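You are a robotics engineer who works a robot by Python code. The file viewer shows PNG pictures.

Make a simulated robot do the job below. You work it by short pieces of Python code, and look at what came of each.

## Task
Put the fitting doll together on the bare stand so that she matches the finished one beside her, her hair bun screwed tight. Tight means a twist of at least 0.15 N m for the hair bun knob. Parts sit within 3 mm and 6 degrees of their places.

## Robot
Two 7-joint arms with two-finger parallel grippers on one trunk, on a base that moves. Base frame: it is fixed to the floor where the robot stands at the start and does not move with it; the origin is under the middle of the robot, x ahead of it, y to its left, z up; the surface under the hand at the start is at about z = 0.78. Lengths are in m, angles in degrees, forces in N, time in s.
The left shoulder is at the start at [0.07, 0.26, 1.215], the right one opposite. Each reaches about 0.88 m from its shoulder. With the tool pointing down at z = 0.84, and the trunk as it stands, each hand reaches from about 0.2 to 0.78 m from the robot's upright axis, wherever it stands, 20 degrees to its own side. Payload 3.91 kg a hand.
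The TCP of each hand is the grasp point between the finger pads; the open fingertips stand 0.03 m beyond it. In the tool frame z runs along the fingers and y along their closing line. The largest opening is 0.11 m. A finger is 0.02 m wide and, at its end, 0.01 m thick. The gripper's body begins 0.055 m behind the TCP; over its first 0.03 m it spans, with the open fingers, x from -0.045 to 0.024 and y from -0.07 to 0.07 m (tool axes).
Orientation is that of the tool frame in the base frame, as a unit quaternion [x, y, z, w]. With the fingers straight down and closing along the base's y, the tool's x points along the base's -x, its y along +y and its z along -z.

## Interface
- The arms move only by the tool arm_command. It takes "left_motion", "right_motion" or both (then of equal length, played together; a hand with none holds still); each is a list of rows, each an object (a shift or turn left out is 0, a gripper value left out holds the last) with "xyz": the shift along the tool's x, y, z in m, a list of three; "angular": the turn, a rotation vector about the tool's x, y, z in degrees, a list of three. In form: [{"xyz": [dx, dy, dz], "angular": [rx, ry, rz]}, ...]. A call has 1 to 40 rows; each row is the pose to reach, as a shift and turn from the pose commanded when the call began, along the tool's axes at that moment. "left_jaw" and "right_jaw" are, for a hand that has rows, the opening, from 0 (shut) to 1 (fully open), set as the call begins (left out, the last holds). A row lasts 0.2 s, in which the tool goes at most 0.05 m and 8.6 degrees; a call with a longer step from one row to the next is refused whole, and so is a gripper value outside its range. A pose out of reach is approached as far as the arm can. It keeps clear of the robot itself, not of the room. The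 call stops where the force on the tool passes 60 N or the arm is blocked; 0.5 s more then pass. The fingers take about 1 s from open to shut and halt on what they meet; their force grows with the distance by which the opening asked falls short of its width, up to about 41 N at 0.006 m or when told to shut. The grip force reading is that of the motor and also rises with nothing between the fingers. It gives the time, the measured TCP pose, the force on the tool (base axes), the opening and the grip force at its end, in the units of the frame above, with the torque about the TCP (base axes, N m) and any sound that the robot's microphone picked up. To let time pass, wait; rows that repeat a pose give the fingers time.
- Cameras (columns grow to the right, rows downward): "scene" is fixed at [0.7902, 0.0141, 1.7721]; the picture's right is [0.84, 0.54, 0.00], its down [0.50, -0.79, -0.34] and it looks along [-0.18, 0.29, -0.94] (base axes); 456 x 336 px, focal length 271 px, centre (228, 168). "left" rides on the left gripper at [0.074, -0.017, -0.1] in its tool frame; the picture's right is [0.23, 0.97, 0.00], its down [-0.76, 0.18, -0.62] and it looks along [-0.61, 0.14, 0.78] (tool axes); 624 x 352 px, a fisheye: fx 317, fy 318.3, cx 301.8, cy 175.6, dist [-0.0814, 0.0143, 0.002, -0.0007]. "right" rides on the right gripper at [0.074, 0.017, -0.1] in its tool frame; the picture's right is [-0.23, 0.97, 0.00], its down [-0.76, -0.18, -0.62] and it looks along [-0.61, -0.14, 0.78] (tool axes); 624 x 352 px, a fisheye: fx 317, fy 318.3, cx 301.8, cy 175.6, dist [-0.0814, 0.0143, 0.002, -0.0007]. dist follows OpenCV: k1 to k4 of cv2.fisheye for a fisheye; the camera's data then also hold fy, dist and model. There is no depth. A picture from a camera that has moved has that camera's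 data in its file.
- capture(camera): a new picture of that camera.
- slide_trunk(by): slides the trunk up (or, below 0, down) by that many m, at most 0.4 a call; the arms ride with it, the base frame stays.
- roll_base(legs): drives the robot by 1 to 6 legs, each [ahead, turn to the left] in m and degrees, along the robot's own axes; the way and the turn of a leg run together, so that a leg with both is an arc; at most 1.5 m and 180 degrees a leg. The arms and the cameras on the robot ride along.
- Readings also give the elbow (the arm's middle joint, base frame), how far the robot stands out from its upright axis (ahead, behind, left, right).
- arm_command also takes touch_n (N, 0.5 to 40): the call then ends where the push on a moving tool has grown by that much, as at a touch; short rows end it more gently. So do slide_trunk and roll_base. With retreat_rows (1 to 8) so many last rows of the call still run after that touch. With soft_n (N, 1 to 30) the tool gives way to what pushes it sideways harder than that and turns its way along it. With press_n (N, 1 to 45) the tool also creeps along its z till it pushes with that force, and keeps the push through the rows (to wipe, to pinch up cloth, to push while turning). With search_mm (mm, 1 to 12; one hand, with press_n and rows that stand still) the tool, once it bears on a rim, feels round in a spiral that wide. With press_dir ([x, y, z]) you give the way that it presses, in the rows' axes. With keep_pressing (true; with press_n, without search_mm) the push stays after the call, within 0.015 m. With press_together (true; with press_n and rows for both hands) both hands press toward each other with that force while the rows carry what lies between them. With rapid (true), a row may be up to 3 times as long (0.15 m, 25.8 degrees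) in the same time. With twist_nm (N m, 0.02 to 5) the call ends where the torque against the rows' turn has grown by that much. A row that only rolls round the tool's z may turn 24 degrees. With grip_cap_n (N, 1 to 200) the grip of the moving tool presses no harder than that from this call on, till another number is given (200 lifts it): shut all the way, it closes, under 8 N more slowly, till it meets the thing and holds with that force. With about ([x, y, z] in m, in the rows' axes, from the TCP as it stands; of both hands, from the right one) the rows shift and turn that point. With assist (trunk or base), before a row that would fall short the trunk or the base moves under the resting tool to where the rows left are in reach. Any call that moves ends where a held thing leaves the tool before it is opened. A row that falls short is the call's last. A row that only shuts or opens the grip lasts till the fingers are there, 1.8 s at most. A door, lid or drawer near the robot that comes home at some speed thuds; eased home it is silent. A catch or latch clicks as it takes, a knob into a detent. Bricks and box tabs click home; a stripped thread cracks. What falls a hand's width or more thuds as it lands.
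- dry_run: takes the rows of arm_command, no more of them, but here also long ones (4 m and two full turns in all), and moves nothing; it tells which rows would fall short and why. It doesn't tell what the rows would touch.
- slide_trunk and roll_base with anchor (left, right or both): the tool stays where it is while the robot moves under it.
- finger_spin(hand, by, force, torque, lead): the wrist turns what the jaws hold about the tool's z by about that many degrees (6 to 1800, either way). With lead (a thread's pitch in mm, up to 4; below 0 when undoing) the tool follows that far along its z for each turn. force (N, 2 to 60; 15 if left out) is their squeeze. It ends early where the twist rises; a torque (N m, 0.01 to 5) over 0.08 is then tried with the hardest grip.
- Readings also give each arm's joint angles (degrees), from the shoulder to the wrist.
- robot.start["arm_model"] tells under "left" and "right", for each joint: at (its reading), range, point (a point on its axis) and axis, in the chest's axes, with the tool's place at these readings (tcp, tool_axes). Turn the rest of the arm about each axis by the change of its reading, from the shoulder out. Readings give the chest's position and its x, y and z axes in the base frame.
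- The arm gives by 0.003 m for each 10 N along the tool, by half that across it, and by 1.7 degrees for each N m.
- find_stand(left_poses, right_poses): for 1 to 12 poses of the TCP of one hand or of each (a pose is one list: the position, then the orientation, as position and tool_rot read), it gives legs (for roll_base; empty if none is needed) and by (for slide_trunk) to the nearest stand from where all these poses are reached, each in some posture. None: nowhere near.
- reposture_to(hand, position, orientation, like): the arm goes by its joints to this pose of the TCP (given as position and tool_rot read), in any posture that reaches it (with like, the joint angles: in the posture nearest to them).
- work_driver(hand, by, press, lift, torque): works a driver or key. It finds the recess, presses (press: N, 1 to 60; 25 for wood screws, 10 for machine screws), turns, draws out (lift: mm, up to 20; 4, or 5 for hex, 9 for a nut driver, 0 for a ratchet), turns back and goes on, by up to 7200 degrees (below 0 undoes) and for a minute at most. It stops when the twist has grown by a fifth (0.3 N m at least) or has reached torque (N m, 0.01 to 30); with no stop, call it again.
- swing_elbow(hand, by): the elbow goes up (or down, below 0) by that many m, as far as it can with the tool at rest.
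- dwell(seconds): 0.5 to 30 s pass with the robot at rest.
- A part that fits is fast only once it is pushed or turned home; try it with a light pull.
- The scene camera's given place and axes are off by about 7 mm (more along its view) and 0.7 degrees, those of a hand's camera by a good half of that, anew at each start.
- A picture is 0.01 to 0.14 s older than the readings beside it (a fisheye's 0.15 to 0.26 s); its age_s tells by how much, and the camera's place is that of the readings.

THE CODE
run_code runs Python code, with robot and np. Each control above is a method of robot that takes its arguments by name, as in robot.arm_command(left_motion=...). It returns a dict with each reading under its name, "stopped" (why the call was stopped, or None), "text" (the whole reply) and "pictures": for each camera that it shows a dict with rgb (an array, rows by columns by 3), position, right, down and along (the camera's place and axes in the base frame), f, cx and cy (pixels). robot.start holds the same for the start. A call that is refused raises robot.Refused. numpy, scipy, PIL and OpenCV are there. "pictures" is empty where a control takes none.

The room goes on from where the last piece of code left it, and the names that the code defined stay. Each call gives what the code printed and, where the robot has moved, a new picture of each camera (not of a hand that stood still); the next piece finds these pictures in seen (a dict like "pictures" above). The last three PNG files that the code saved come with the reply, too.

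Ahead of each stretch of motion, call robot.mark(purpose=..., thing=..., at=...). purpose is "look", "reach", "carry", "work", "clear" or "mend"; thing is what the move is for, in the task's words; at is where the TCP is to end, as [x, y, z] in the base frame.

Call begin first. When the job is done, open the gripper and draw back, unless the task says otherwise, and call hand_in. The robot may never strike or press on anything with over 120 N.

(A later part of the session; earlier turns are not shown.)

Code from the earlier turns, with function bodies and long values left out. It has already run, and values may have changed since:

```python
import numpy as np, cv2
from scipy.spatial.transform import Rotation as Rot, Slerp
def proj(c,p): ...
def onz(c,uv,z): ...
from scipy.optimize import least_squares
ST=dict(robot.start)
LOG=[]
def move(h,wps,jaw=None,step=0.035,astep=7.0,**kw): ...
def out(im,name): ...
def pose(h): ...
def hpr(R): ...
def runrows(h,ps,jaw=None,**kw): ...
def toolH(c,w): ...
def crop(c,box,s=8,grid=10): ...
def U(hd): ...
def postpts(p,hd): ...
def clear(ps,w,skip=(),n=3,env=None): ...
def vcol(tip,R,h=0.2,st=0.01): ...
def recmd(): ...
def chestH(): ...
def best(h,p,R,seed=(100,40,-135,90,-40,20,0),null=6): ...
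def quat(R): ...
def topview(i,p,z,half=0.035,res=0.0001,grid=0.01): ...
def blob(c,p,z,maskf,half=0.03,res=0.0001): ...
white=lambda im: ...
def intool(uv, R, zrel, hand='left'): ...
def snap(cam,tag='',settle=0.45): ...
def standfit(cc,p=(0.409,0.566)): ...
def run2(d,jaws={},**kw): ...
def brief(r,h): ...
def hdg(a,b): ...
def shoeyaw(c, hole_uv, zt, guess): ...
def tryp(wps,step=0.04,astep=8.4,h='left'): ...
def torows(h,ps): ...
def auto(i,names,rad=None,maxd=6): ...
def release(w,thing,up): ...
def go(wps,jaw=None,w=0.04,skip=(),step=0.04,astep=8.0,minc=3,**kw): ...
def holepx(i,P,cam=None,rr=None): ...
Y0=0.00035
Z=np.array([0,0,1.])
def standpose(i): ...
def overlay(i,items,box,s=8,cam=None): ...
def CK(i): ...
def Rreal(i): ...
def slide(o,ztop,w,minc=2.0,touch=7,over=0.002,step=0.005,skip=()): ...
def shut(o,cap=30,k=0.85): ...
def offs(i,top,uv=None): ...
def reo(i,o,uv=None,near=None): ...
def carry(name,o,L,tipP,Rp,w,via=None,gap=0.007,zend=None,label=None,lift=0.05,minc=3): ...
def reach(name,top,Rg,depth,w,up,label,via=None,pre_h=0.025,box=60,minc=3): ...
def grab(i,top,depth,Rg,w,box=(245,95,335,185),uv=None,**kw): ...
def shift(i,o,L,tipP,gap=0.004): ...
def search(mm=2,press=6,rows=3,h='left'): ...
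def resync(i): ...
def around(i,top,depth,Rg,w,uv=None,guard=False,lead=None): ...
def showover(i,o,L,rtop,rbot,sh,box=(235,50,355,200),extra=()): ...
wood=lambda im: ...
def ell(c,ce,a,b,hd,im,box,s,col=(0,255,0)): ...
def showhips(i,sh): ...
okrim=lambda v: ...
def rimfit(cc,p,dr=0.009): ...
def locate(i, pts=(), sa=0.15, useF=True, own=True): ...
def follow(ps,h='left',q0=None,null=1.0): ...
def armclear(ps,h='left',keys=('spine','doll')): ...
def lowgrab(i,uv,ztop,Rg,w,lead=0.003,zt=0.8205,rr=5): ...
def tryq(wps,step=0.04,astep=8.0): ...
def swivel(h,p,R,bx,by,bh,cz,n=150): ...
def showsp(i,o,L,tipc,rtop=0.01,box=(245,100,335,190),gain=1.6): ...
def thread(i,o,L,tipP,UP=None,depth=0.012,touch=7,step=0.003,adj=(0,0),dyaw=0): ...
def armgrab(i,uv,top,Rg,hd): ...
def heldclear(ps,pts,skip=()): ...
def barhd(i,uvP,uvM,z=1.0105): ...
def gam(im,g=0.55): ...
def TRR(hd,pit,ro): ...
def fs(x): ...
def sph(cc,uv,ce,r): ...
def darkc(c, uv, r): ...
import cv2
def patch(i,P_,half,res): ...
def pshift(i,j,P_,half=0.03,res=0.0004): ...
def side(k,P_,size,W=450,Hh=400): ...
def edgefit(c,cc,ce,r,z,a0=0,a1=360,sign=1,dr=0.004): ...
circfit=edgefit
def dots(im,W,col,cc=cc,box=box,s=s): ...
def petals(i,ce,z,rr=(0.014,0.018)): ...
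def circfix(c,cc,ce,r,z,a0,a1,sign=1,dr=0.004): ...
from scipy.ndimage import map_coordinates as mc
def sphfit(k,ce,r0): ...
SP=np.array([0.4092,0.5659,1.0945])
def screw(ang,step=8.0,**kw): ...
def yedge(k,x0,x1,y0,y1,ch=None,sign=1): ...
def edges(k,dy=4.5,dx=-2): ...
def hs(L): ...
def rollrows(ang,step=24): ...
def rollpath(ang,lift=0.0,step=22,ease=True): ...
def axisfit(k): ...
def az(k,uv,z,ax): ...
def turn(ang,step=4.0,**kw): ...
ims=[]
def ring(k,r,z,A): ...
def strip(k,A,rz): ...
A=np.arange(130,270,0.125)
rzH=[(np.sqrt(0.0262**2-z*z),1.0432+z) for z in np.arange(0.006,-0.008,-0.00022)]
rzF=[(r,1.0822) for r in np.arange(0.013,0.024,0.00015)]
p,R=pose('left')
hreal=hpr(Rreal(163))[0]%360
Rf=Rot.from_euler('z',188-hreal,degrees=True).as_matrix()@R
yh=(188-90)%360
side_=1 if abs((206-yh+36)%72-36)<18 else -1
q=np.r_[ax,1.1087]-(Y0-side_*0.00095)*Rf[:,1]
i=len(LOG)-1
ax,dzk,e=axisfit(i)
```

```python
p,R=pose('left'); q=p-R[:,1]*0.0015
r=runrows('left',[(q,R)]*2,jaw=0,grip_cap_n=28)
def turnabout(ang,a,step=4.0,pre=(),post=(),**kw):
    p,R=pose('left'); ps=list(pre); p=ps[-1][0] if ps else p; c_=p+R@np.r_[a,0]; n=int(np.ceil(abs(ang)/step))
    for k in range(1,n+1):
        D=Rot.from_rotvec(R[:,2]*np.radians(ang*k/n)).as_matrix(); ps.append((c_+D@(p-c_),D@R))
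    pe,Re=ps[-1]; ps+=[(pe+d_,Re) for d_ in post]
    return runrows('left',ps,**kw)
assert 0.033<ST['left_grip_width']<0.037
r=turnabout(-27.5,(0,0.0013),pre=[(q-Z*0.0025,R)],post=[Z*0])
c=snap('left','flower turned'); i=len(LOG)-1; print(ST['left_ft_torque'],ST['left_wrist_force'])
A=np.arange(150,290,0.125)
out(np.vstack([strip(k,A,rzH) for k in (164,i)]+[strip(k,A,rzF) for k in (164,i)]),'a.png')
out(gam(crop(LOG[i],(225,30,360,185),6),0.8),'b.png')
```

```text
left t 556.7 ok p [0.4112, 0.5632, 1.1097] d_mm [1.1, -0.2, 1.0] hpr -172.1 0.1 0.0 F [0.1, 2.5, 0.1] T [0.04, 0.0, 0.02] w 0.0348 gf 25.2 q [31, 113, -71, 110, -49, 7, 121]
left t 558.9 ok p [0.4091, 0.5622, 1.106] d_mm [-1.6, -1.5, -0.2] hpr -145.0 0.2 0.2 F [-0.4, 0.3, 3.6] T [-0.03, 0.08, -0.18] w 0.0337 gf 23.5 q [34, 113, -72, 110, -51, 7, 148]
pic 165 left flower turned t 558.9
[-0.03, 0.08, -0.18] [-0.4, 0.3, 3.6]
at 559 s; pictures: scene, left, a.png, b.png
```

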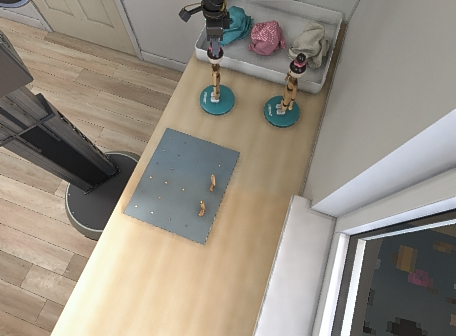

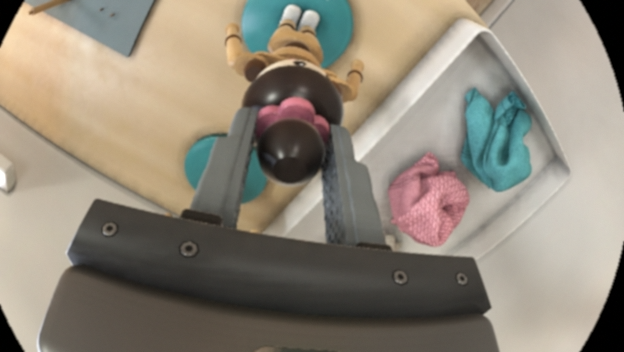

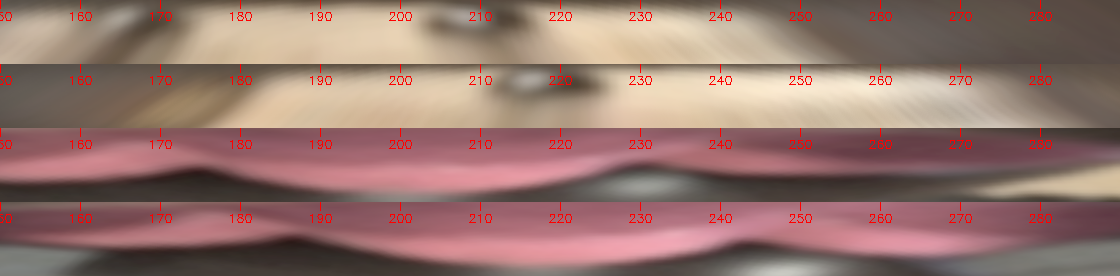

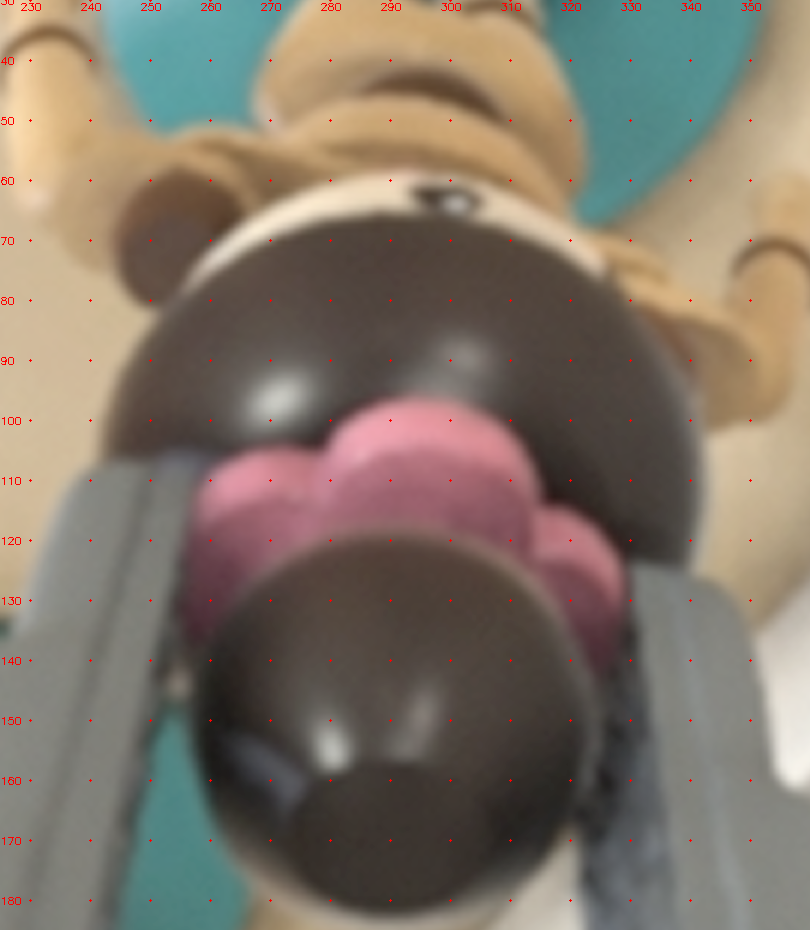

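```python
ks=(159,163,164,165)
def tv(k,z,half,res,off=(0,0)): return topview(k,np.r_[0.4095+off[0],0.566+off[1],z],z,half,res)
out(hs([tv(k,0.80,0.05,0.0003) for k in ks]),'a.png')
out(hs([tv(k,0.935,0.085,0.0005) for k in ks]),'b.png')
for k in (158,)+ks:
    try: print(k,axisfit(k),circfit(LOG[k],CK(k),SP,0.074,0.792,hpr(Rreal(k))[0]+13+65,hpr(Rreal(k))[0]+13+110,dr=0.006)[0].round(4))
    except Exception as e: print(e)
```

```text
158 (array([0.4082, 0.5664]), np.float64(0.0004829655226286089), np.float64(0.54)) [0.4135 0.5415 0.1036]
159 (array([0.4095, 0.5662]), np.float64(-0.0002141607122345679), np.float64(0.26)) [0.4323 0.5915 0.1018]
163 (array([0.4097, 0.5662]), np.float64(0.0003304198154863158), np.float64(0.82)) [0.4079 0.5747 0.0865]
164 (array([0.41  , 0.5645]), np.float64(0.000602935862194176), np.float64(0.58)) [0.4233 0.5591 0.0664]
165 (array([0.4105, 0.5639]), np.float64(-0.0008551532918508187), np.float64(0.66)) [0.414 0.546 0.06 ]
at 559 s; pictures: a.png, b.png
```

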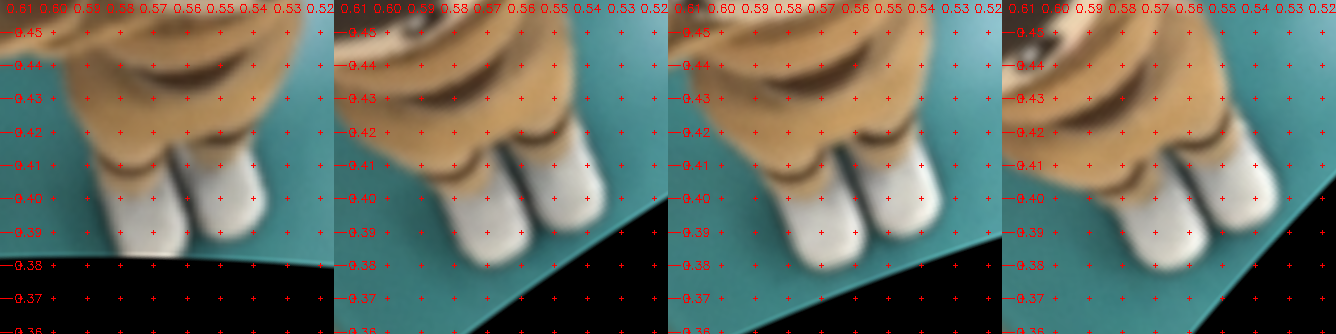

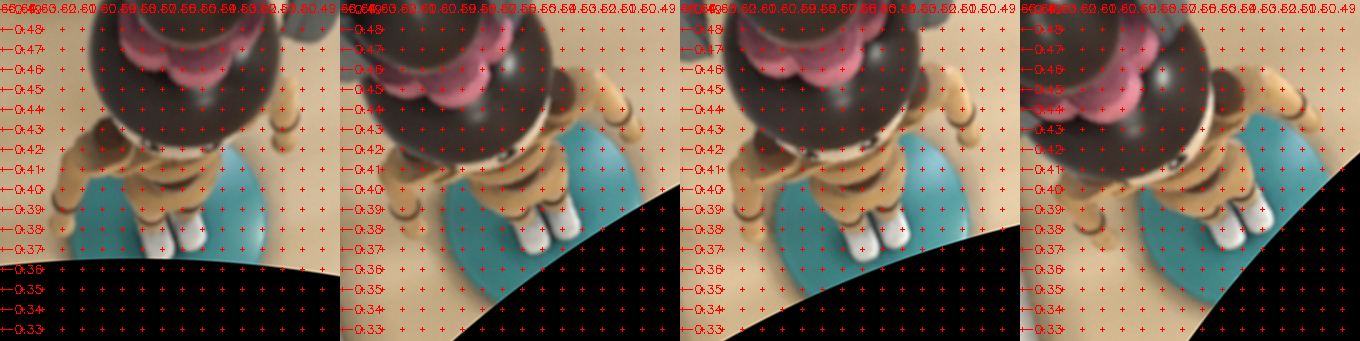

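```python
ks=(154,158,159,160,161,162,163,164,165)
ims=[]
for k in (160,163,165):
    ims.append(topview(k,np.r_[0.402,0.562,0.80],0.80,0.034,0.00015))
out(hs(ims),'a.png')
ims=[]
for k in (160,163,165):
    ims.append(topview(k,np.r_[0.404,0.563,0.935],0.935,0.08,0.00035,grid=0.02))
out(hs(ims),'b.png')
sc=robot.capture(camera='scene')['pictures']['scene']
old=[c for c in LOG if c['cam']=='scene']; print(len(old),[c['tag'] for c in old])
out(hs([crop(old[0],(195,78,240,120),14),crop(sc,(195,78,240,120),14)]),'c.png')
```

```text
2 ['start', 'hand']
at 559 s; pictures: a.png, b.png, c.png
```

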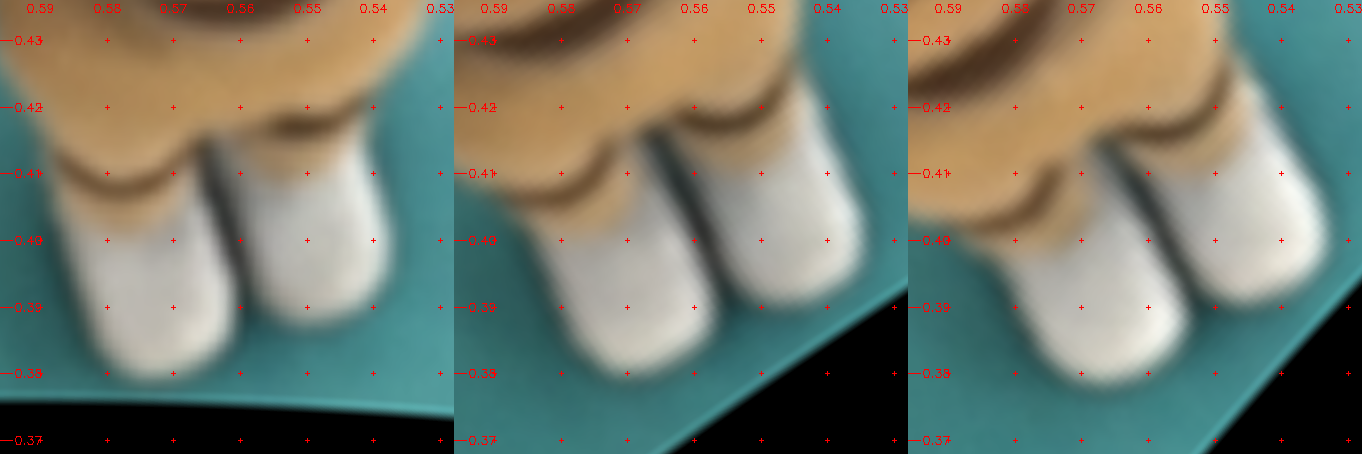

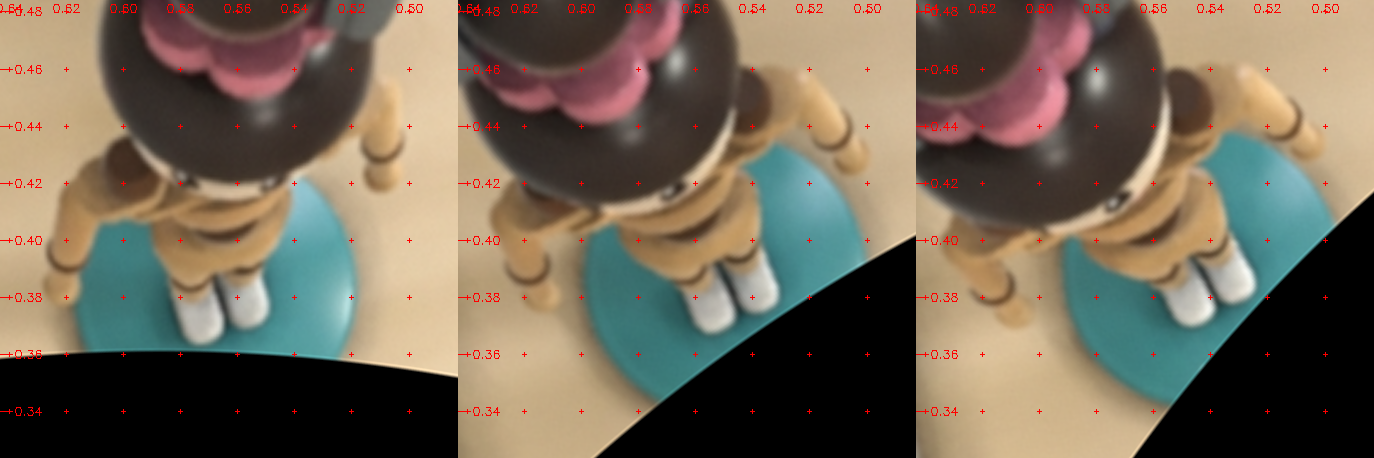

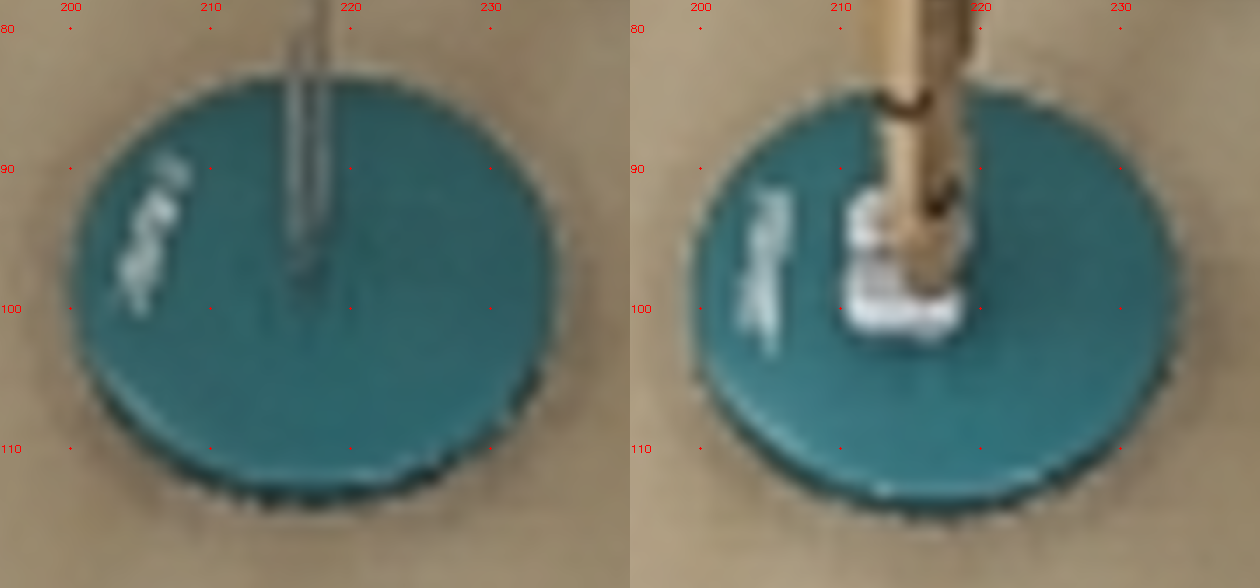

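```python
p,R=pose('left')
robot.mark(purpose='mend',thing='hair bun',at=[p[0],p[1],1.1192])
r=runrows('left',[(p,R@Rot.from_euler('z',1.5,degrees=True).as_matrix())],jaw=0.047/0.11)
p,R=pose('left')
ps=[(p+Z*0.016,R)]+[(p+Z*0.016,R@Rot.from_euler('z',132*k/6,degrees=True).as_matrix()) for k in range(1,7)]
r=runrows('left',ps+[ps[-1]])
c=snap('left','before slackening',settle=0.6); i=len(LOG)-1
hdk=hpr(Rreal(i))[0]; ax,dzk,e=axisfit(i); p,R=pose('left'); print(hpr(Rreal(i)),ax,dzk,e,p)
C0,d,rr_=sphfit(i,np.r_[ax,1.0935+dzk],0.015); t=C0+d*(1.0935+dzk-C0[2])/d[2]; print('bun',t.round(4),rr_)
out(gam(crop(LOG[i],(215,0,375,175),5),0.8),'b.png')
```

```text
left t 559.6 ok p [0.4105, 0.5623, 1.1054] d_mm [-0.2, -1.4, -0.8] hpr -145.9 0.3 0.2 F [-0.3, -0.4, -0.5] T [0.0, 0.02, 0.01] w 0.0477 gf 0.0 q [33, 113, -72, 110, -50, 7, 147]
left t 561.7 ok p [0.4105, 0.5628, 1.1217] d_mm [-0.2, -0.9, -0.5] hpr 81.8 -0.0 -0.2 F [0.3, -0.1, -0.3] T [-0.01, 0.02, 0.0] w 0.0477 gf 0.0 q [20, 117, -66, 111, -42, 10, 17]
pic 166 left before slackening t 561.7
(np.float64(81.83496857587835), np.float64(-0.04363230473008306), np.float64(-0.09127724580871453)) [0.4089 0.5625] 1.5902998357297804e-05 0.26 [0.41066059 0.56365508 1.12219935]
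bun [0.4085 0.5622 1.0935] 0.014541024594794767
at 562 s; pictures: scene, left, b.png
```

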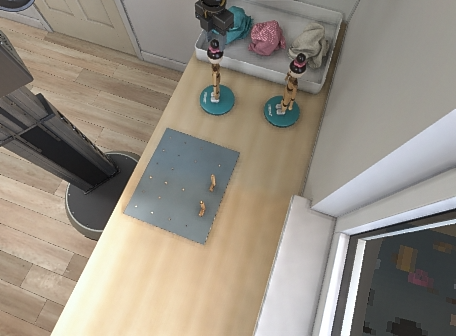

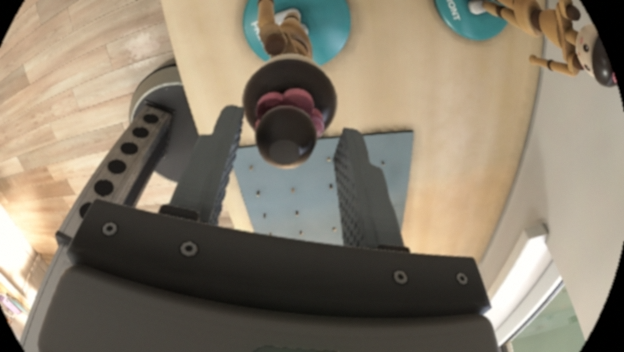

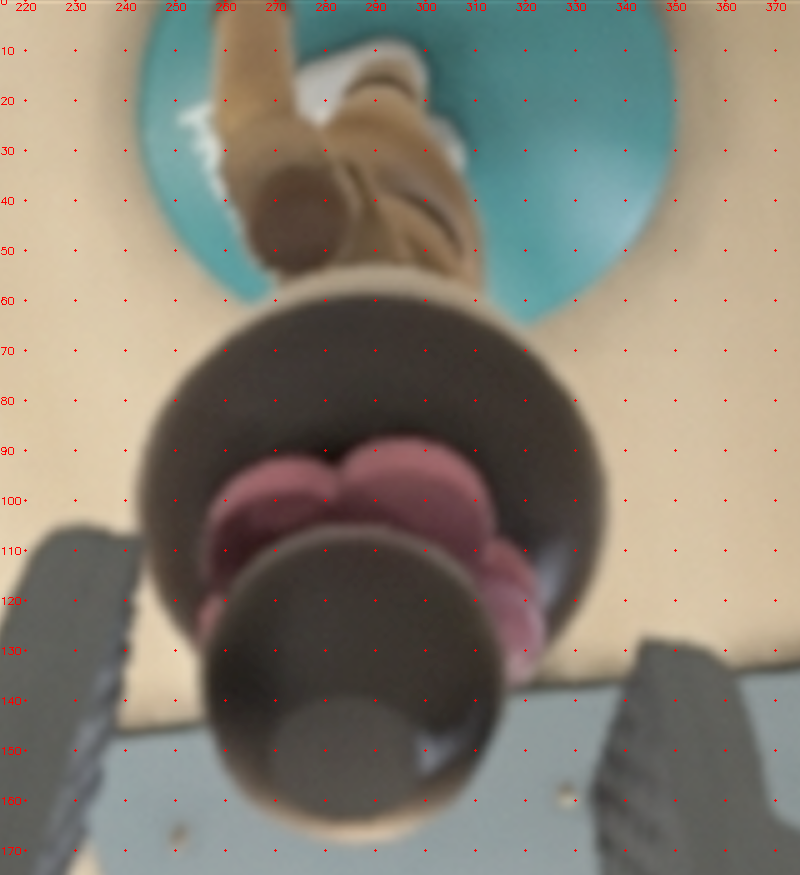

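```python
SP=np.array([0.4087,0.5623,1.0945])
q=np.r_[SP[:2],1.1203]-Y0*R[:,1]
r=move('left',[(q+Z*0.0005,R),(q,R)],jaw=0.037/0.11)
r=runrows('left',[(q,R)]*2,jaw=0,grip_cap_n=200)
F=np.array(ST['left_wrist_force']); q=q+np.r_[F[:2]*0.00015*(np.abs(F[:2])>1.0),0]
c=snap('left','bun gripped'); k0=len(LOG)-1
r=turnabout(-45,(0,Y0),step=7.5,pre=[(q-Z*0.0025,R)],post=[Z*0])
c=snap('left','slacken 45'); i=len(LOG)-1; print(ST['left_ft_torque'],ST['left_wrist_force'])
A=np.arange(60,200,0.125)
out(np.vstack([strip(k,A,rzF) for k in (k0,i)]),'a.png')
out(hs([topview(k,np.r_[0.405,0.562,0.80],0.80,0.075,0.0003,grid=0.02) for k in (k0,i)]),'b.png')
```

```text
left t 562.5 ok p [0.4086, 0.5611, 1.1214] d_mm [0.2, -1.2, 1.1] hpr 81.6 -0.2 -0.1 F [0.3, -0.5, 0.1] T [0.0, 0.06, 0.01] w 0.0366 gf 0.1 q [20, 117, -66, 111, -42, 10, 17]
left t 563.3 ok p [0.4085, 0.561, 1.1211] d_mm [0.1, -1.3, 0.8] hpr 81.8 -0.2 -0.2 F [-0.5, -0.4, 1.0] T [0.04, 0.04, 0.01] w 0.0287 gf 41.3 q [20, 117, -66, 111, -42, 10, 17]
pic 167 left bun gripped t 563.3
left t 565.1 ok p [0.4078, 0.5618, 1.1201] d_mm [-0.6, -0.3, 2.3] hpr 126.5 0.2 0.2 F [-0.3, 1.4, 7.2] T [0.02, 0.08, -0.09] w 0.0284 gf 41.2 q [25, 116, -68, 111, -46, 8, 61]
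pic 168 left slacken 45 t 565.1
[0.02, 0.08, -0.09] [-0.3, 1.4, 7.2]
at 565 s; pictures: scene, left, a.png, b.png
```

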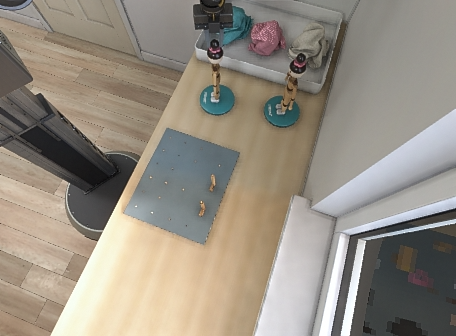

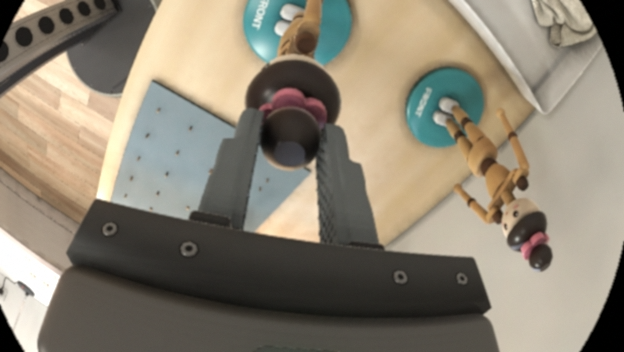

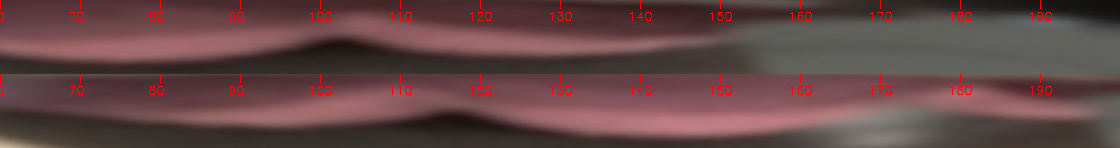

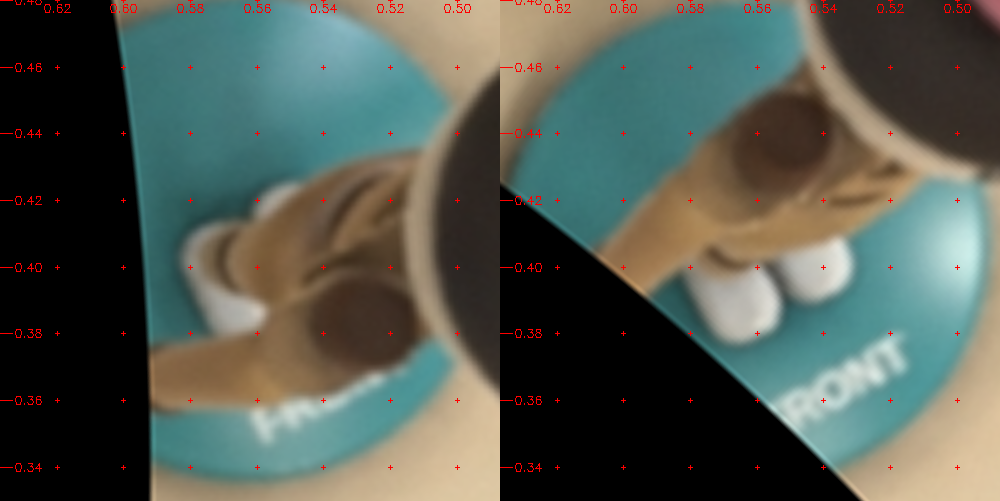

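```python
kk=[i]
for a in (-42,-40):
    r=turnabout(a,(0,Y0),step=7.5,post=[Z*0]); c=snap('left','slacken'); kk.append(len(LOG)-1); print('  T',ST['left_ft_torque'],ST['left_wrist_force'])
i=kk[-1]
A=np.arange(140,280,0.125)
out(np.vstack([strip(k,A,rzH) for k in [165]+kk[1:]]+[strip(k,A,rzF) for k in [165]+kk]),'a.png')
out(hs([topview(k,np.r_[0.402,0.56,0.80],0.80,0.034,0.00015) for k in [165]+kk[1:]]),'b.png')
```

```text
left t 566.7 ok p [0.4076, 0.5615, 1.1202] d_mm [-1.0, -0.5, 2.4] hpr 169.0 -0.1 0.5 F [0.9, 3.9, 7.3] T [-0.03, 0.05, -0.05] w 0.0284 gf 40.6 q [29, 115, -69, 111, -48, 8, 103]
pic 169 left slacken t 566.7
  T [-0.03, 0.05, -0.05] [0.9, 3.9, 7.3]
left t 568.3 ok p [0.4078, 0.562, 1.1201] d_mm [-1.1, 0.0, 2.3] hpr -151.1 -0.2 0.2 F [-1.4, 0.6, 4.9] T [0.17, 0.13, -0.04] w 0.0284 gf 40.9 q [33, 114, -70, 111, -51, 7, 142]
pic 170 left slacken t 568.3
  T [0.17, 0.13, -0.04] [-1.4, 0.6, 4.9]
at 568 s; pictures: scene, left, a.png, b.png
```

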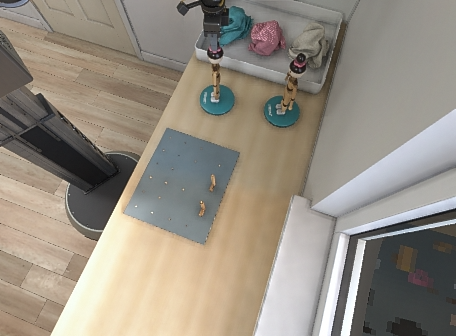

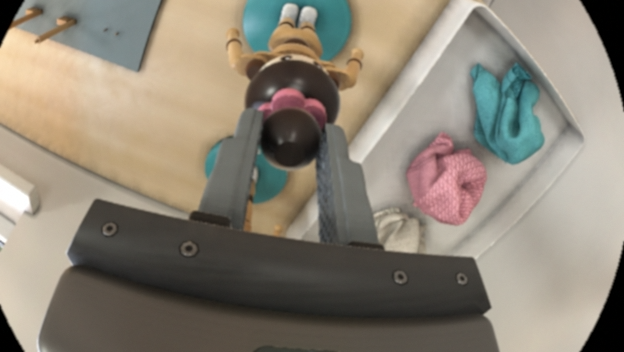

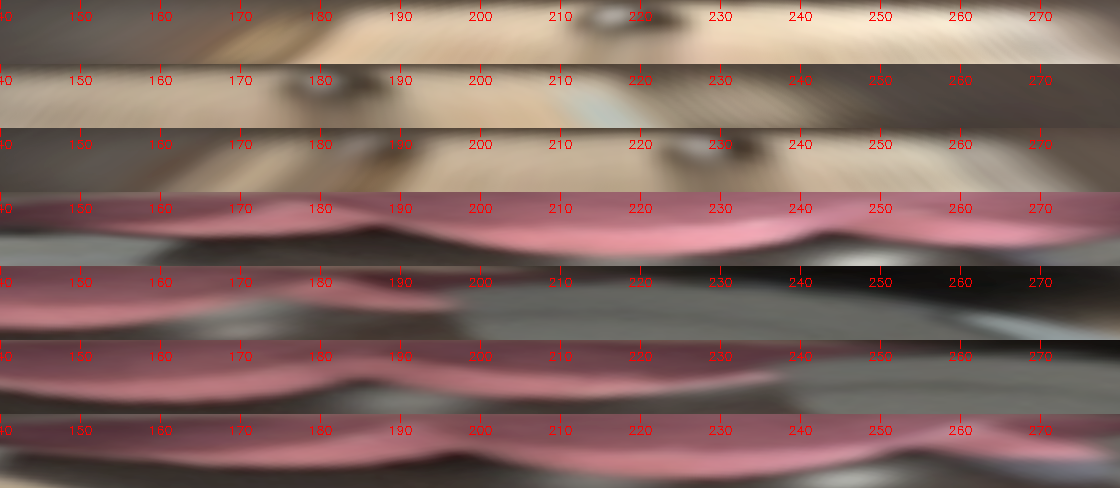

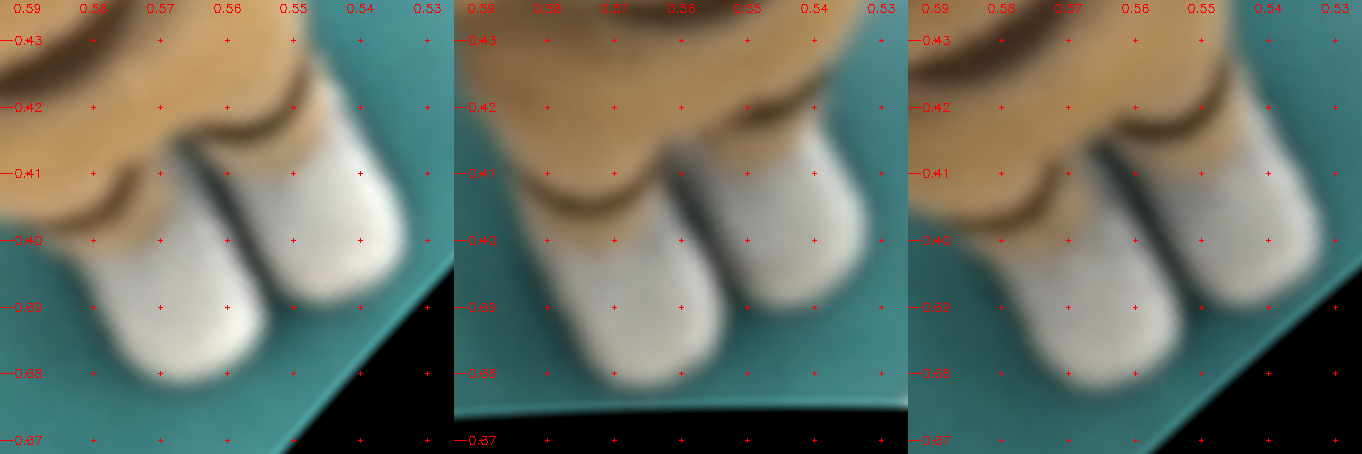

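```python
def polar(k,ce,z,A,Rr):
    W=np.array([[np.r_[ce[:2],z]+r*U(a) for a in A] for r in Rr]); q=proj(CK(k),W.reshape(-1,3)).reshape(len(Rr),len(A),2).astype(np.float32)
    im=cv2.remap(LOG[k]['rgb'],q[...,0],q[...,1],cv2.INTER_CUBIC).copy()
    for a in range(int(A[0]),int(A[-1]),10):
        x=int((a-A[0])/(A[1]-A[0])); cv2.line(im,(x,0),(x,8),(255,0,0),1); cv2.putText(im,str(a),(x-12,20),0,0.4,(255,0,0),1)
    return im
def standc(k):
    dzk=LOG[k]['cmd'][2,3]-toolH(LOG[k],(1,1,0.5))[2,3]; cc=CK(k); e=rimfit(cc,np.array([0.409,0.564]),0.007); Q=np.array([onz(cc,uv,0.792+dzk)[:2] for uv in e])
    s=least_squares(lambda x:(np.hypot(Q[:,0]-x[0],Q[:,1]-x[1])-0.0742)*1000,[0.409,0.564],loss='soft_l1',f_scale=0.3); return s.x,dzk,len(e)
ims=[]
for k in (112,157,168):
    ce,dzk,n=standc(k); print(k,ce.round(4),n); ims.append(polar(k,ce,0.792+dzk,np.arange(160,260,0.1),np.arange(0.04,0.07,0.0002)))
out(np.vstack(ims),'a.png')
def pairhd(k,z,c1,c2,half,res=0.0002):
    a=patch(k,np.r_[c1,z],half,res).astype(np.float32).mean(2); b=patch(k,np.r_[c2,z],half,res).astype(np.float32).mean(2); W=np.eye(2,3,dtype=np.float32)
    cc_,W=cv2.findTransformECC(a,b,W,cv2.MOTION_TRANSLATION,(3,100,1e-5),None,5); v=np.array(c1)-(np.array(c2)+[W[1,2]*res,W[0,2]*res]); return round(float(np.degrees(np.arctan2(v[1],v[0]))+90),1),round(float(np.linalg.norm(v)),4),round(cc_,2)
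for k,c1,c2 in ((160,(0.384,0.572),(0.392,0.549)),(163,(0.384,0.568),(0.394,0.546)),(165,(0.383,0.565),(0.395,0.544)),(169,(0.382,0.565),(0.394,0.544)),(170,(0.382,0.565),(0.394,0.543))):
    try: print(k,pairhd(k,0.80,c1,c2,0.0105))
    except Exception as e: print(k,e)
```

```text
112 [0.4087 0.565 ] 95
157 [0.4103 0.5659] 84
168 [0.4082 0.5621] 84
160 (202.1, 0.0268, 0.9)
163 (205.4, 0.0258, 0.9)
165 (210.4, 0.0249, 0.92)
169 (212.3, 0.0282, 0.9)
170 (210.4, 0.025, 0.91)
at 568 s; pictures: a.png
```

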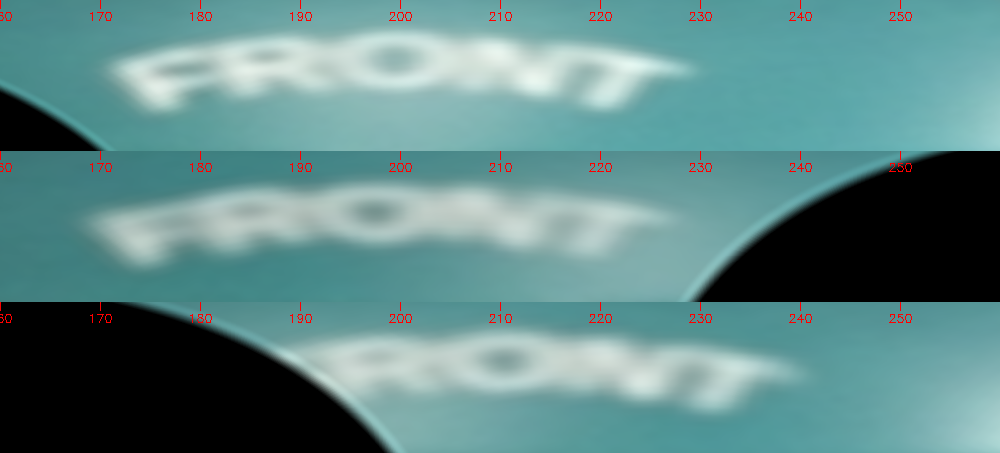

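```python
FR2=210.0
for k,c1,c2 in ((160,(0.379,0.621),(0.423,0.510)),(170,(0.376,0.608),(0.433,0.503))):
    try: print('hands',k,pairhd(k,0.935,c1,c2,0.011))
    except Exception as e: print(k,e)
p,R=pose('left')
robot.mark(purpose='mend',thing='flower and head',at=[p[0],p[1],1.1087])
r=runrows('left',[(p+Z*0.0025,R)],jaw=0.047/0.11)
p,R=pose('left'); q=np.r_[SP[:2],1.1092]-0.0013*R[:,1]
r=move('left',[(q+Z*0.004,R,0.004),(q+Z*0.001,R),(q,R)])
c=snap('left','around flower'); i=len(LOG)-1; ax,dzk,e=axisfit(i)
C0,d,rr_=sphfit(i,np.r_[ax,1.0939+dzk],0.015); t=C0+d*(1.0939+dzk-C0[2])/d[2]
print(ax,t.round(4),dzk,'axis in tool',(Rreal(i).T@(np.r_[ax,1.078+dzk]-q)*1000).round(1),hpr(Rreal(i)))
out(np.vstack([strip(i,A,rzH),strip(i,A,rzF)]),'a.png')
out(gam(crop(LOG[i],(215,0,375,185),5),0.8),'b.png')
```

```text
160 OpenCV(4.12.0) /io/opencv/modules/video/src/ecc.cpp:589: error: (-7:Iterations do not converge) The algorithm stopped before its convergence. The correlation is going to be minimized. Images may be uncorrelated or non-overlapped in function 'findTransformECC'

170 OpenCV(4.12.0) /io/opencv/modules/video/src/ecc.cpp:589: error: (-7:Iterations do not converge) The algorithm stopped before its convergence. The correlation is going to be minimized. Images may be uncorrelated or non-overlapped in function 'findTransformECC'

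left t 569.2 ok p [0.4092, 0.5603, 1.1215] d_mm [0.3, -1.7, 1.2] hpr -151.0 0.3 0.1 F [-0.3, 0.6, 0.0] T [0.0, 0.01, 0.0] w 0.0473 gf 0.0 q [33, 114, -70, 111, -52, 8, 142]
left t 570.5 ok p [0.4091, 0.5598, 1.1098] d_mm [-0.2, -1.4, 0.6] hpr -151.0 0.4 0.2 F [-0.1, -0.2, 0.7] T [-0.03, 0.02, -0.01] w 0.0473 gf 0.1 q [33, 113, -71, 110, -50, 7, 142]
pic 171 left around flower t 570.5
[0.4097 0.5639] [0.4093 0.5633 1.0934] -0.00045981221671742567 axis in tool [-1.8  2.1 31.7] (np.float64(-151.0896464864914), np.float64(0.35205364888135365), np.float64(0.16090002092219347))
at 571 s; pictures: scene, left, a.png, b.png
```

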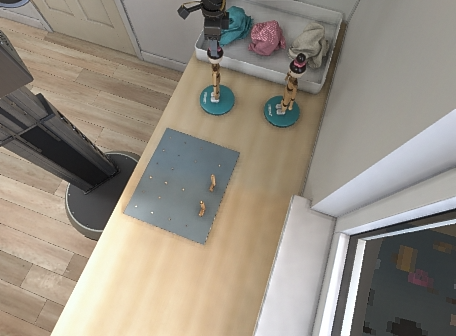

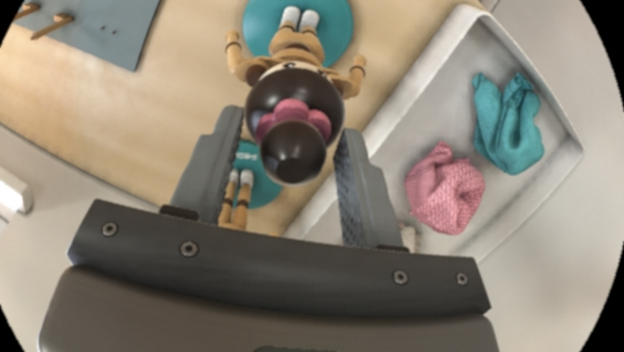

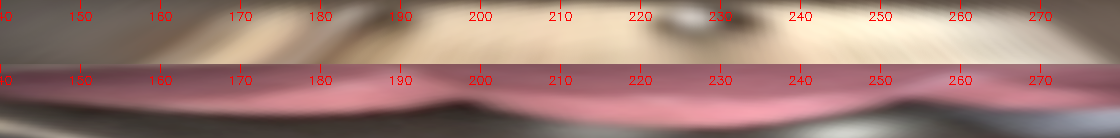

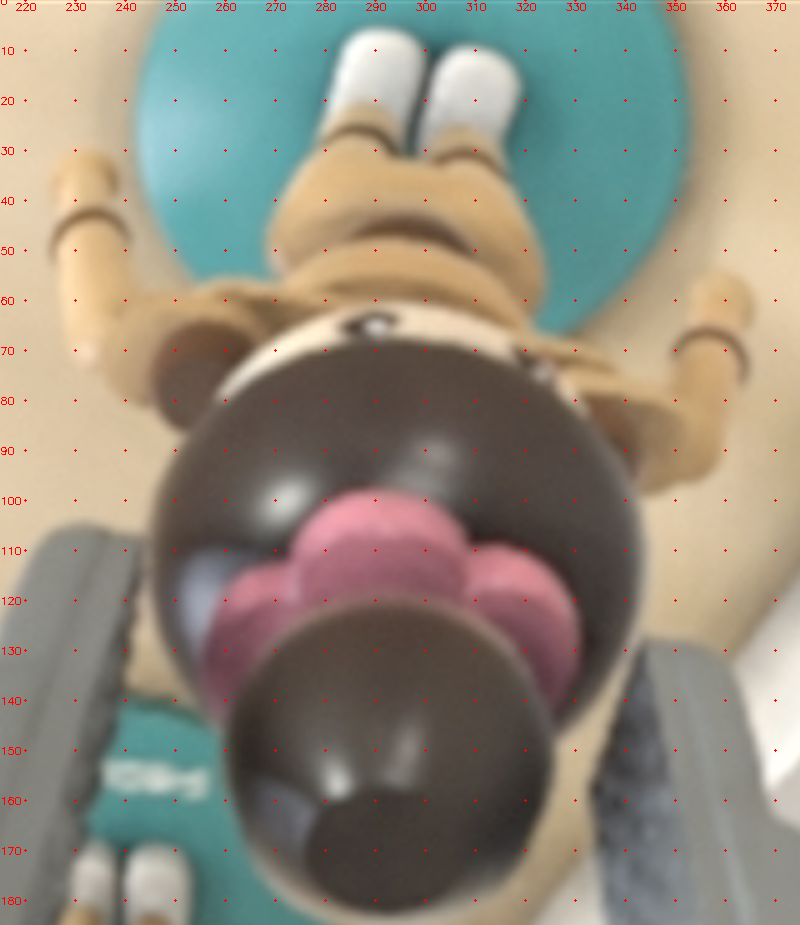

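```python
def chesthd(k,a,b,z=0.925):
    v=onz(CK(k),b,z)-onz(CK(k),a,z); return round(float((np.degrees(np.arctan2(v[1],v[0]))+90)%360),1),round(float(np.linalg.norm(v)),4)
print('chest',chesthd(171,(231.5,36),(359.5,60.5)),chesthd(171,(233,42.3),(357,66.3),0.93))
p,R=pose('left'); q=p-R[:,0]*0.0012+R[:,1]*0.0005
r=runrows('left',[(q,R)]*2,jaw=0,grip_cap_n=35)
assert 0.033<ST['left_grip_width']<0.037
r=turnabout(-23.5,(0,0.0013),step=4,pre=[(q-Z*0.0015,R)],post=[Z*0],twist_nm=0.15)
c=snap('left','flower turned'); i=len(LOG)-1; print(ST['left_ft_torque'],ST['left_wrist_force'])
A=np.arange(170,310,0.125)
out(np.vstack([strip(k,A,rzH) for k in (171,i)]+[strip(k,A,rzF) for k in (171,i)]),'a.png')
out(gam(crop(LOG[i],(215,0,375,185),5),0.8),'b.png')
```

```text
chest (209.6, 0.1231) (209.4, 0.1179)
left t 571.4 ok p [0.4085, 0.5617, 1.1103] d_mm [-1.6, -0.5, 1.1] hpr -151.1 -0.1 0.2 F [-1.0, 1.8, 0.8] T [0.04, 0.0, 0.0] w 0.0348 gf 32.0 q [33, 113, -71, 110, -50, 7, 142]
   (cmd reset)
left t 572.4 STOP p [0.4088, 0.5616, 1.1102] d_mm [0.0, 0.0, 0.0] hpr -150.5 0.0 0.4 F [-0.5, 0.5, 0.7] T [0.05, 0.05, 0.13] w 0.0345 gf 32.6 q [33, 113, -71, 110, -50, 6, 143]
   > stopped in row 3 (left hand): the torque grew by the amount asked; the commanded pose is now the measured one
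pic 172 left flower turned t 572.4
[0.05, 0.05, 0.13] [-0.5, 0.5, 0.7]
at 572 s; pictures: scene, left, a.png, b.png
```

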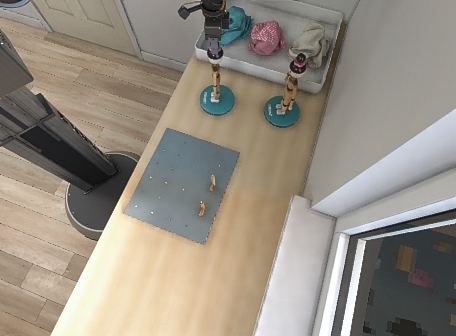

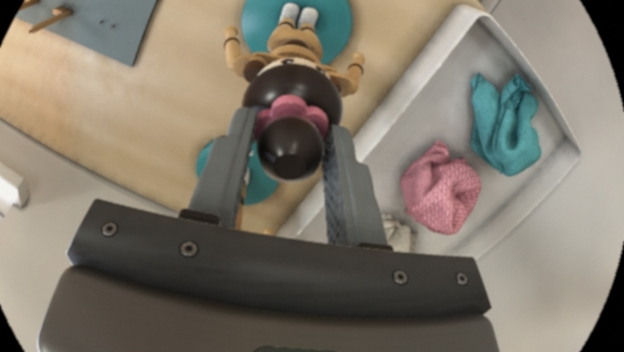

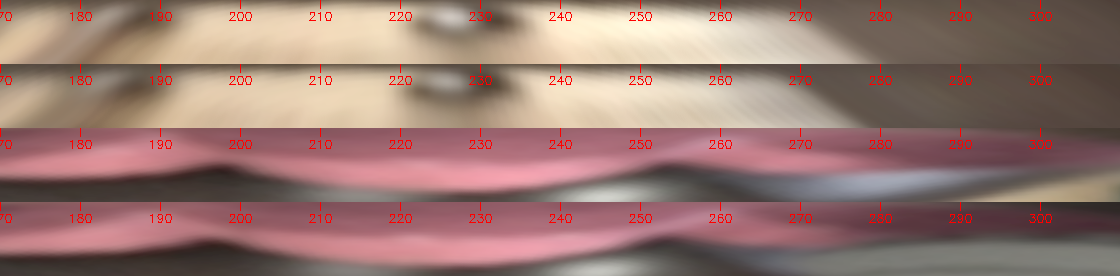

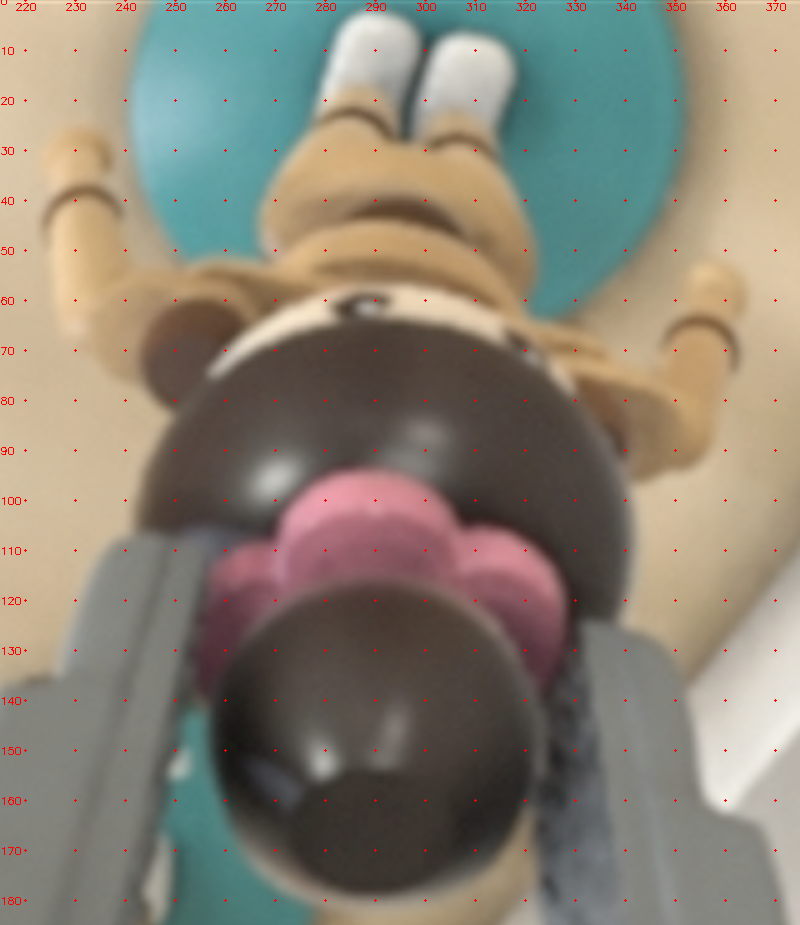

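```python
p,R=pose('left')
r=runrows('left',[(p-Z*0.0024,R)]*2,jaw=0,grip_cap_n=200)
r=turnabout(-22,(0,0.0013),step=3,post=[Z*0],twist_nm=0.42)
c=snap('left','flower turned'); i=len(LOG)-1; print(ST['left_ft_torque'],ST['left_wrist_force'])
out(np.vstack([strip(k,A,rzH) for k in (172,i)]+[strip(k,A,rzF) for k in (172,i)]),'a.png')
out(gam(crop(LOG[i],(215,0,375,185),5),0.8),'b.png')
out(hs([topview(k,np.r_[0.402,0.56,0.80],0.80,0.034,0.00015) for k in (172,i)]),'c.png')
```

```text
left t 572.9 ok p [0.4087, 0.5614, 1.1102] d_mm [-0.1, -0.2, 2.4] hpr -150.5 -0.2 0.4 F [-0.6, 2.8, 4.7] T [-0.03, 0.02, 0.01] w 0.0344 gf 40.3 q [33, 113, -71, 110, -50, 6, 143]
left t 575.6 ok p [0.4084, 0.5616, 1.1102] d_mm [-0.8, -0.3, 2.4] hpr -129.1 -0.5 0.4 F [-0.3, 1.0, 7.0] T [-0.01, 0.01, -0.19] w 0.0344 gf 40.6 q [35, 113, -72, 110, -52, 6, 164]
pic 173 left flower turned t 575.6
[-0.01, 0.01, -0.19] [-0.3, 1.0, 7.0]
at 576 s; pictures: scene, left, a.png, b.png, c.png
```

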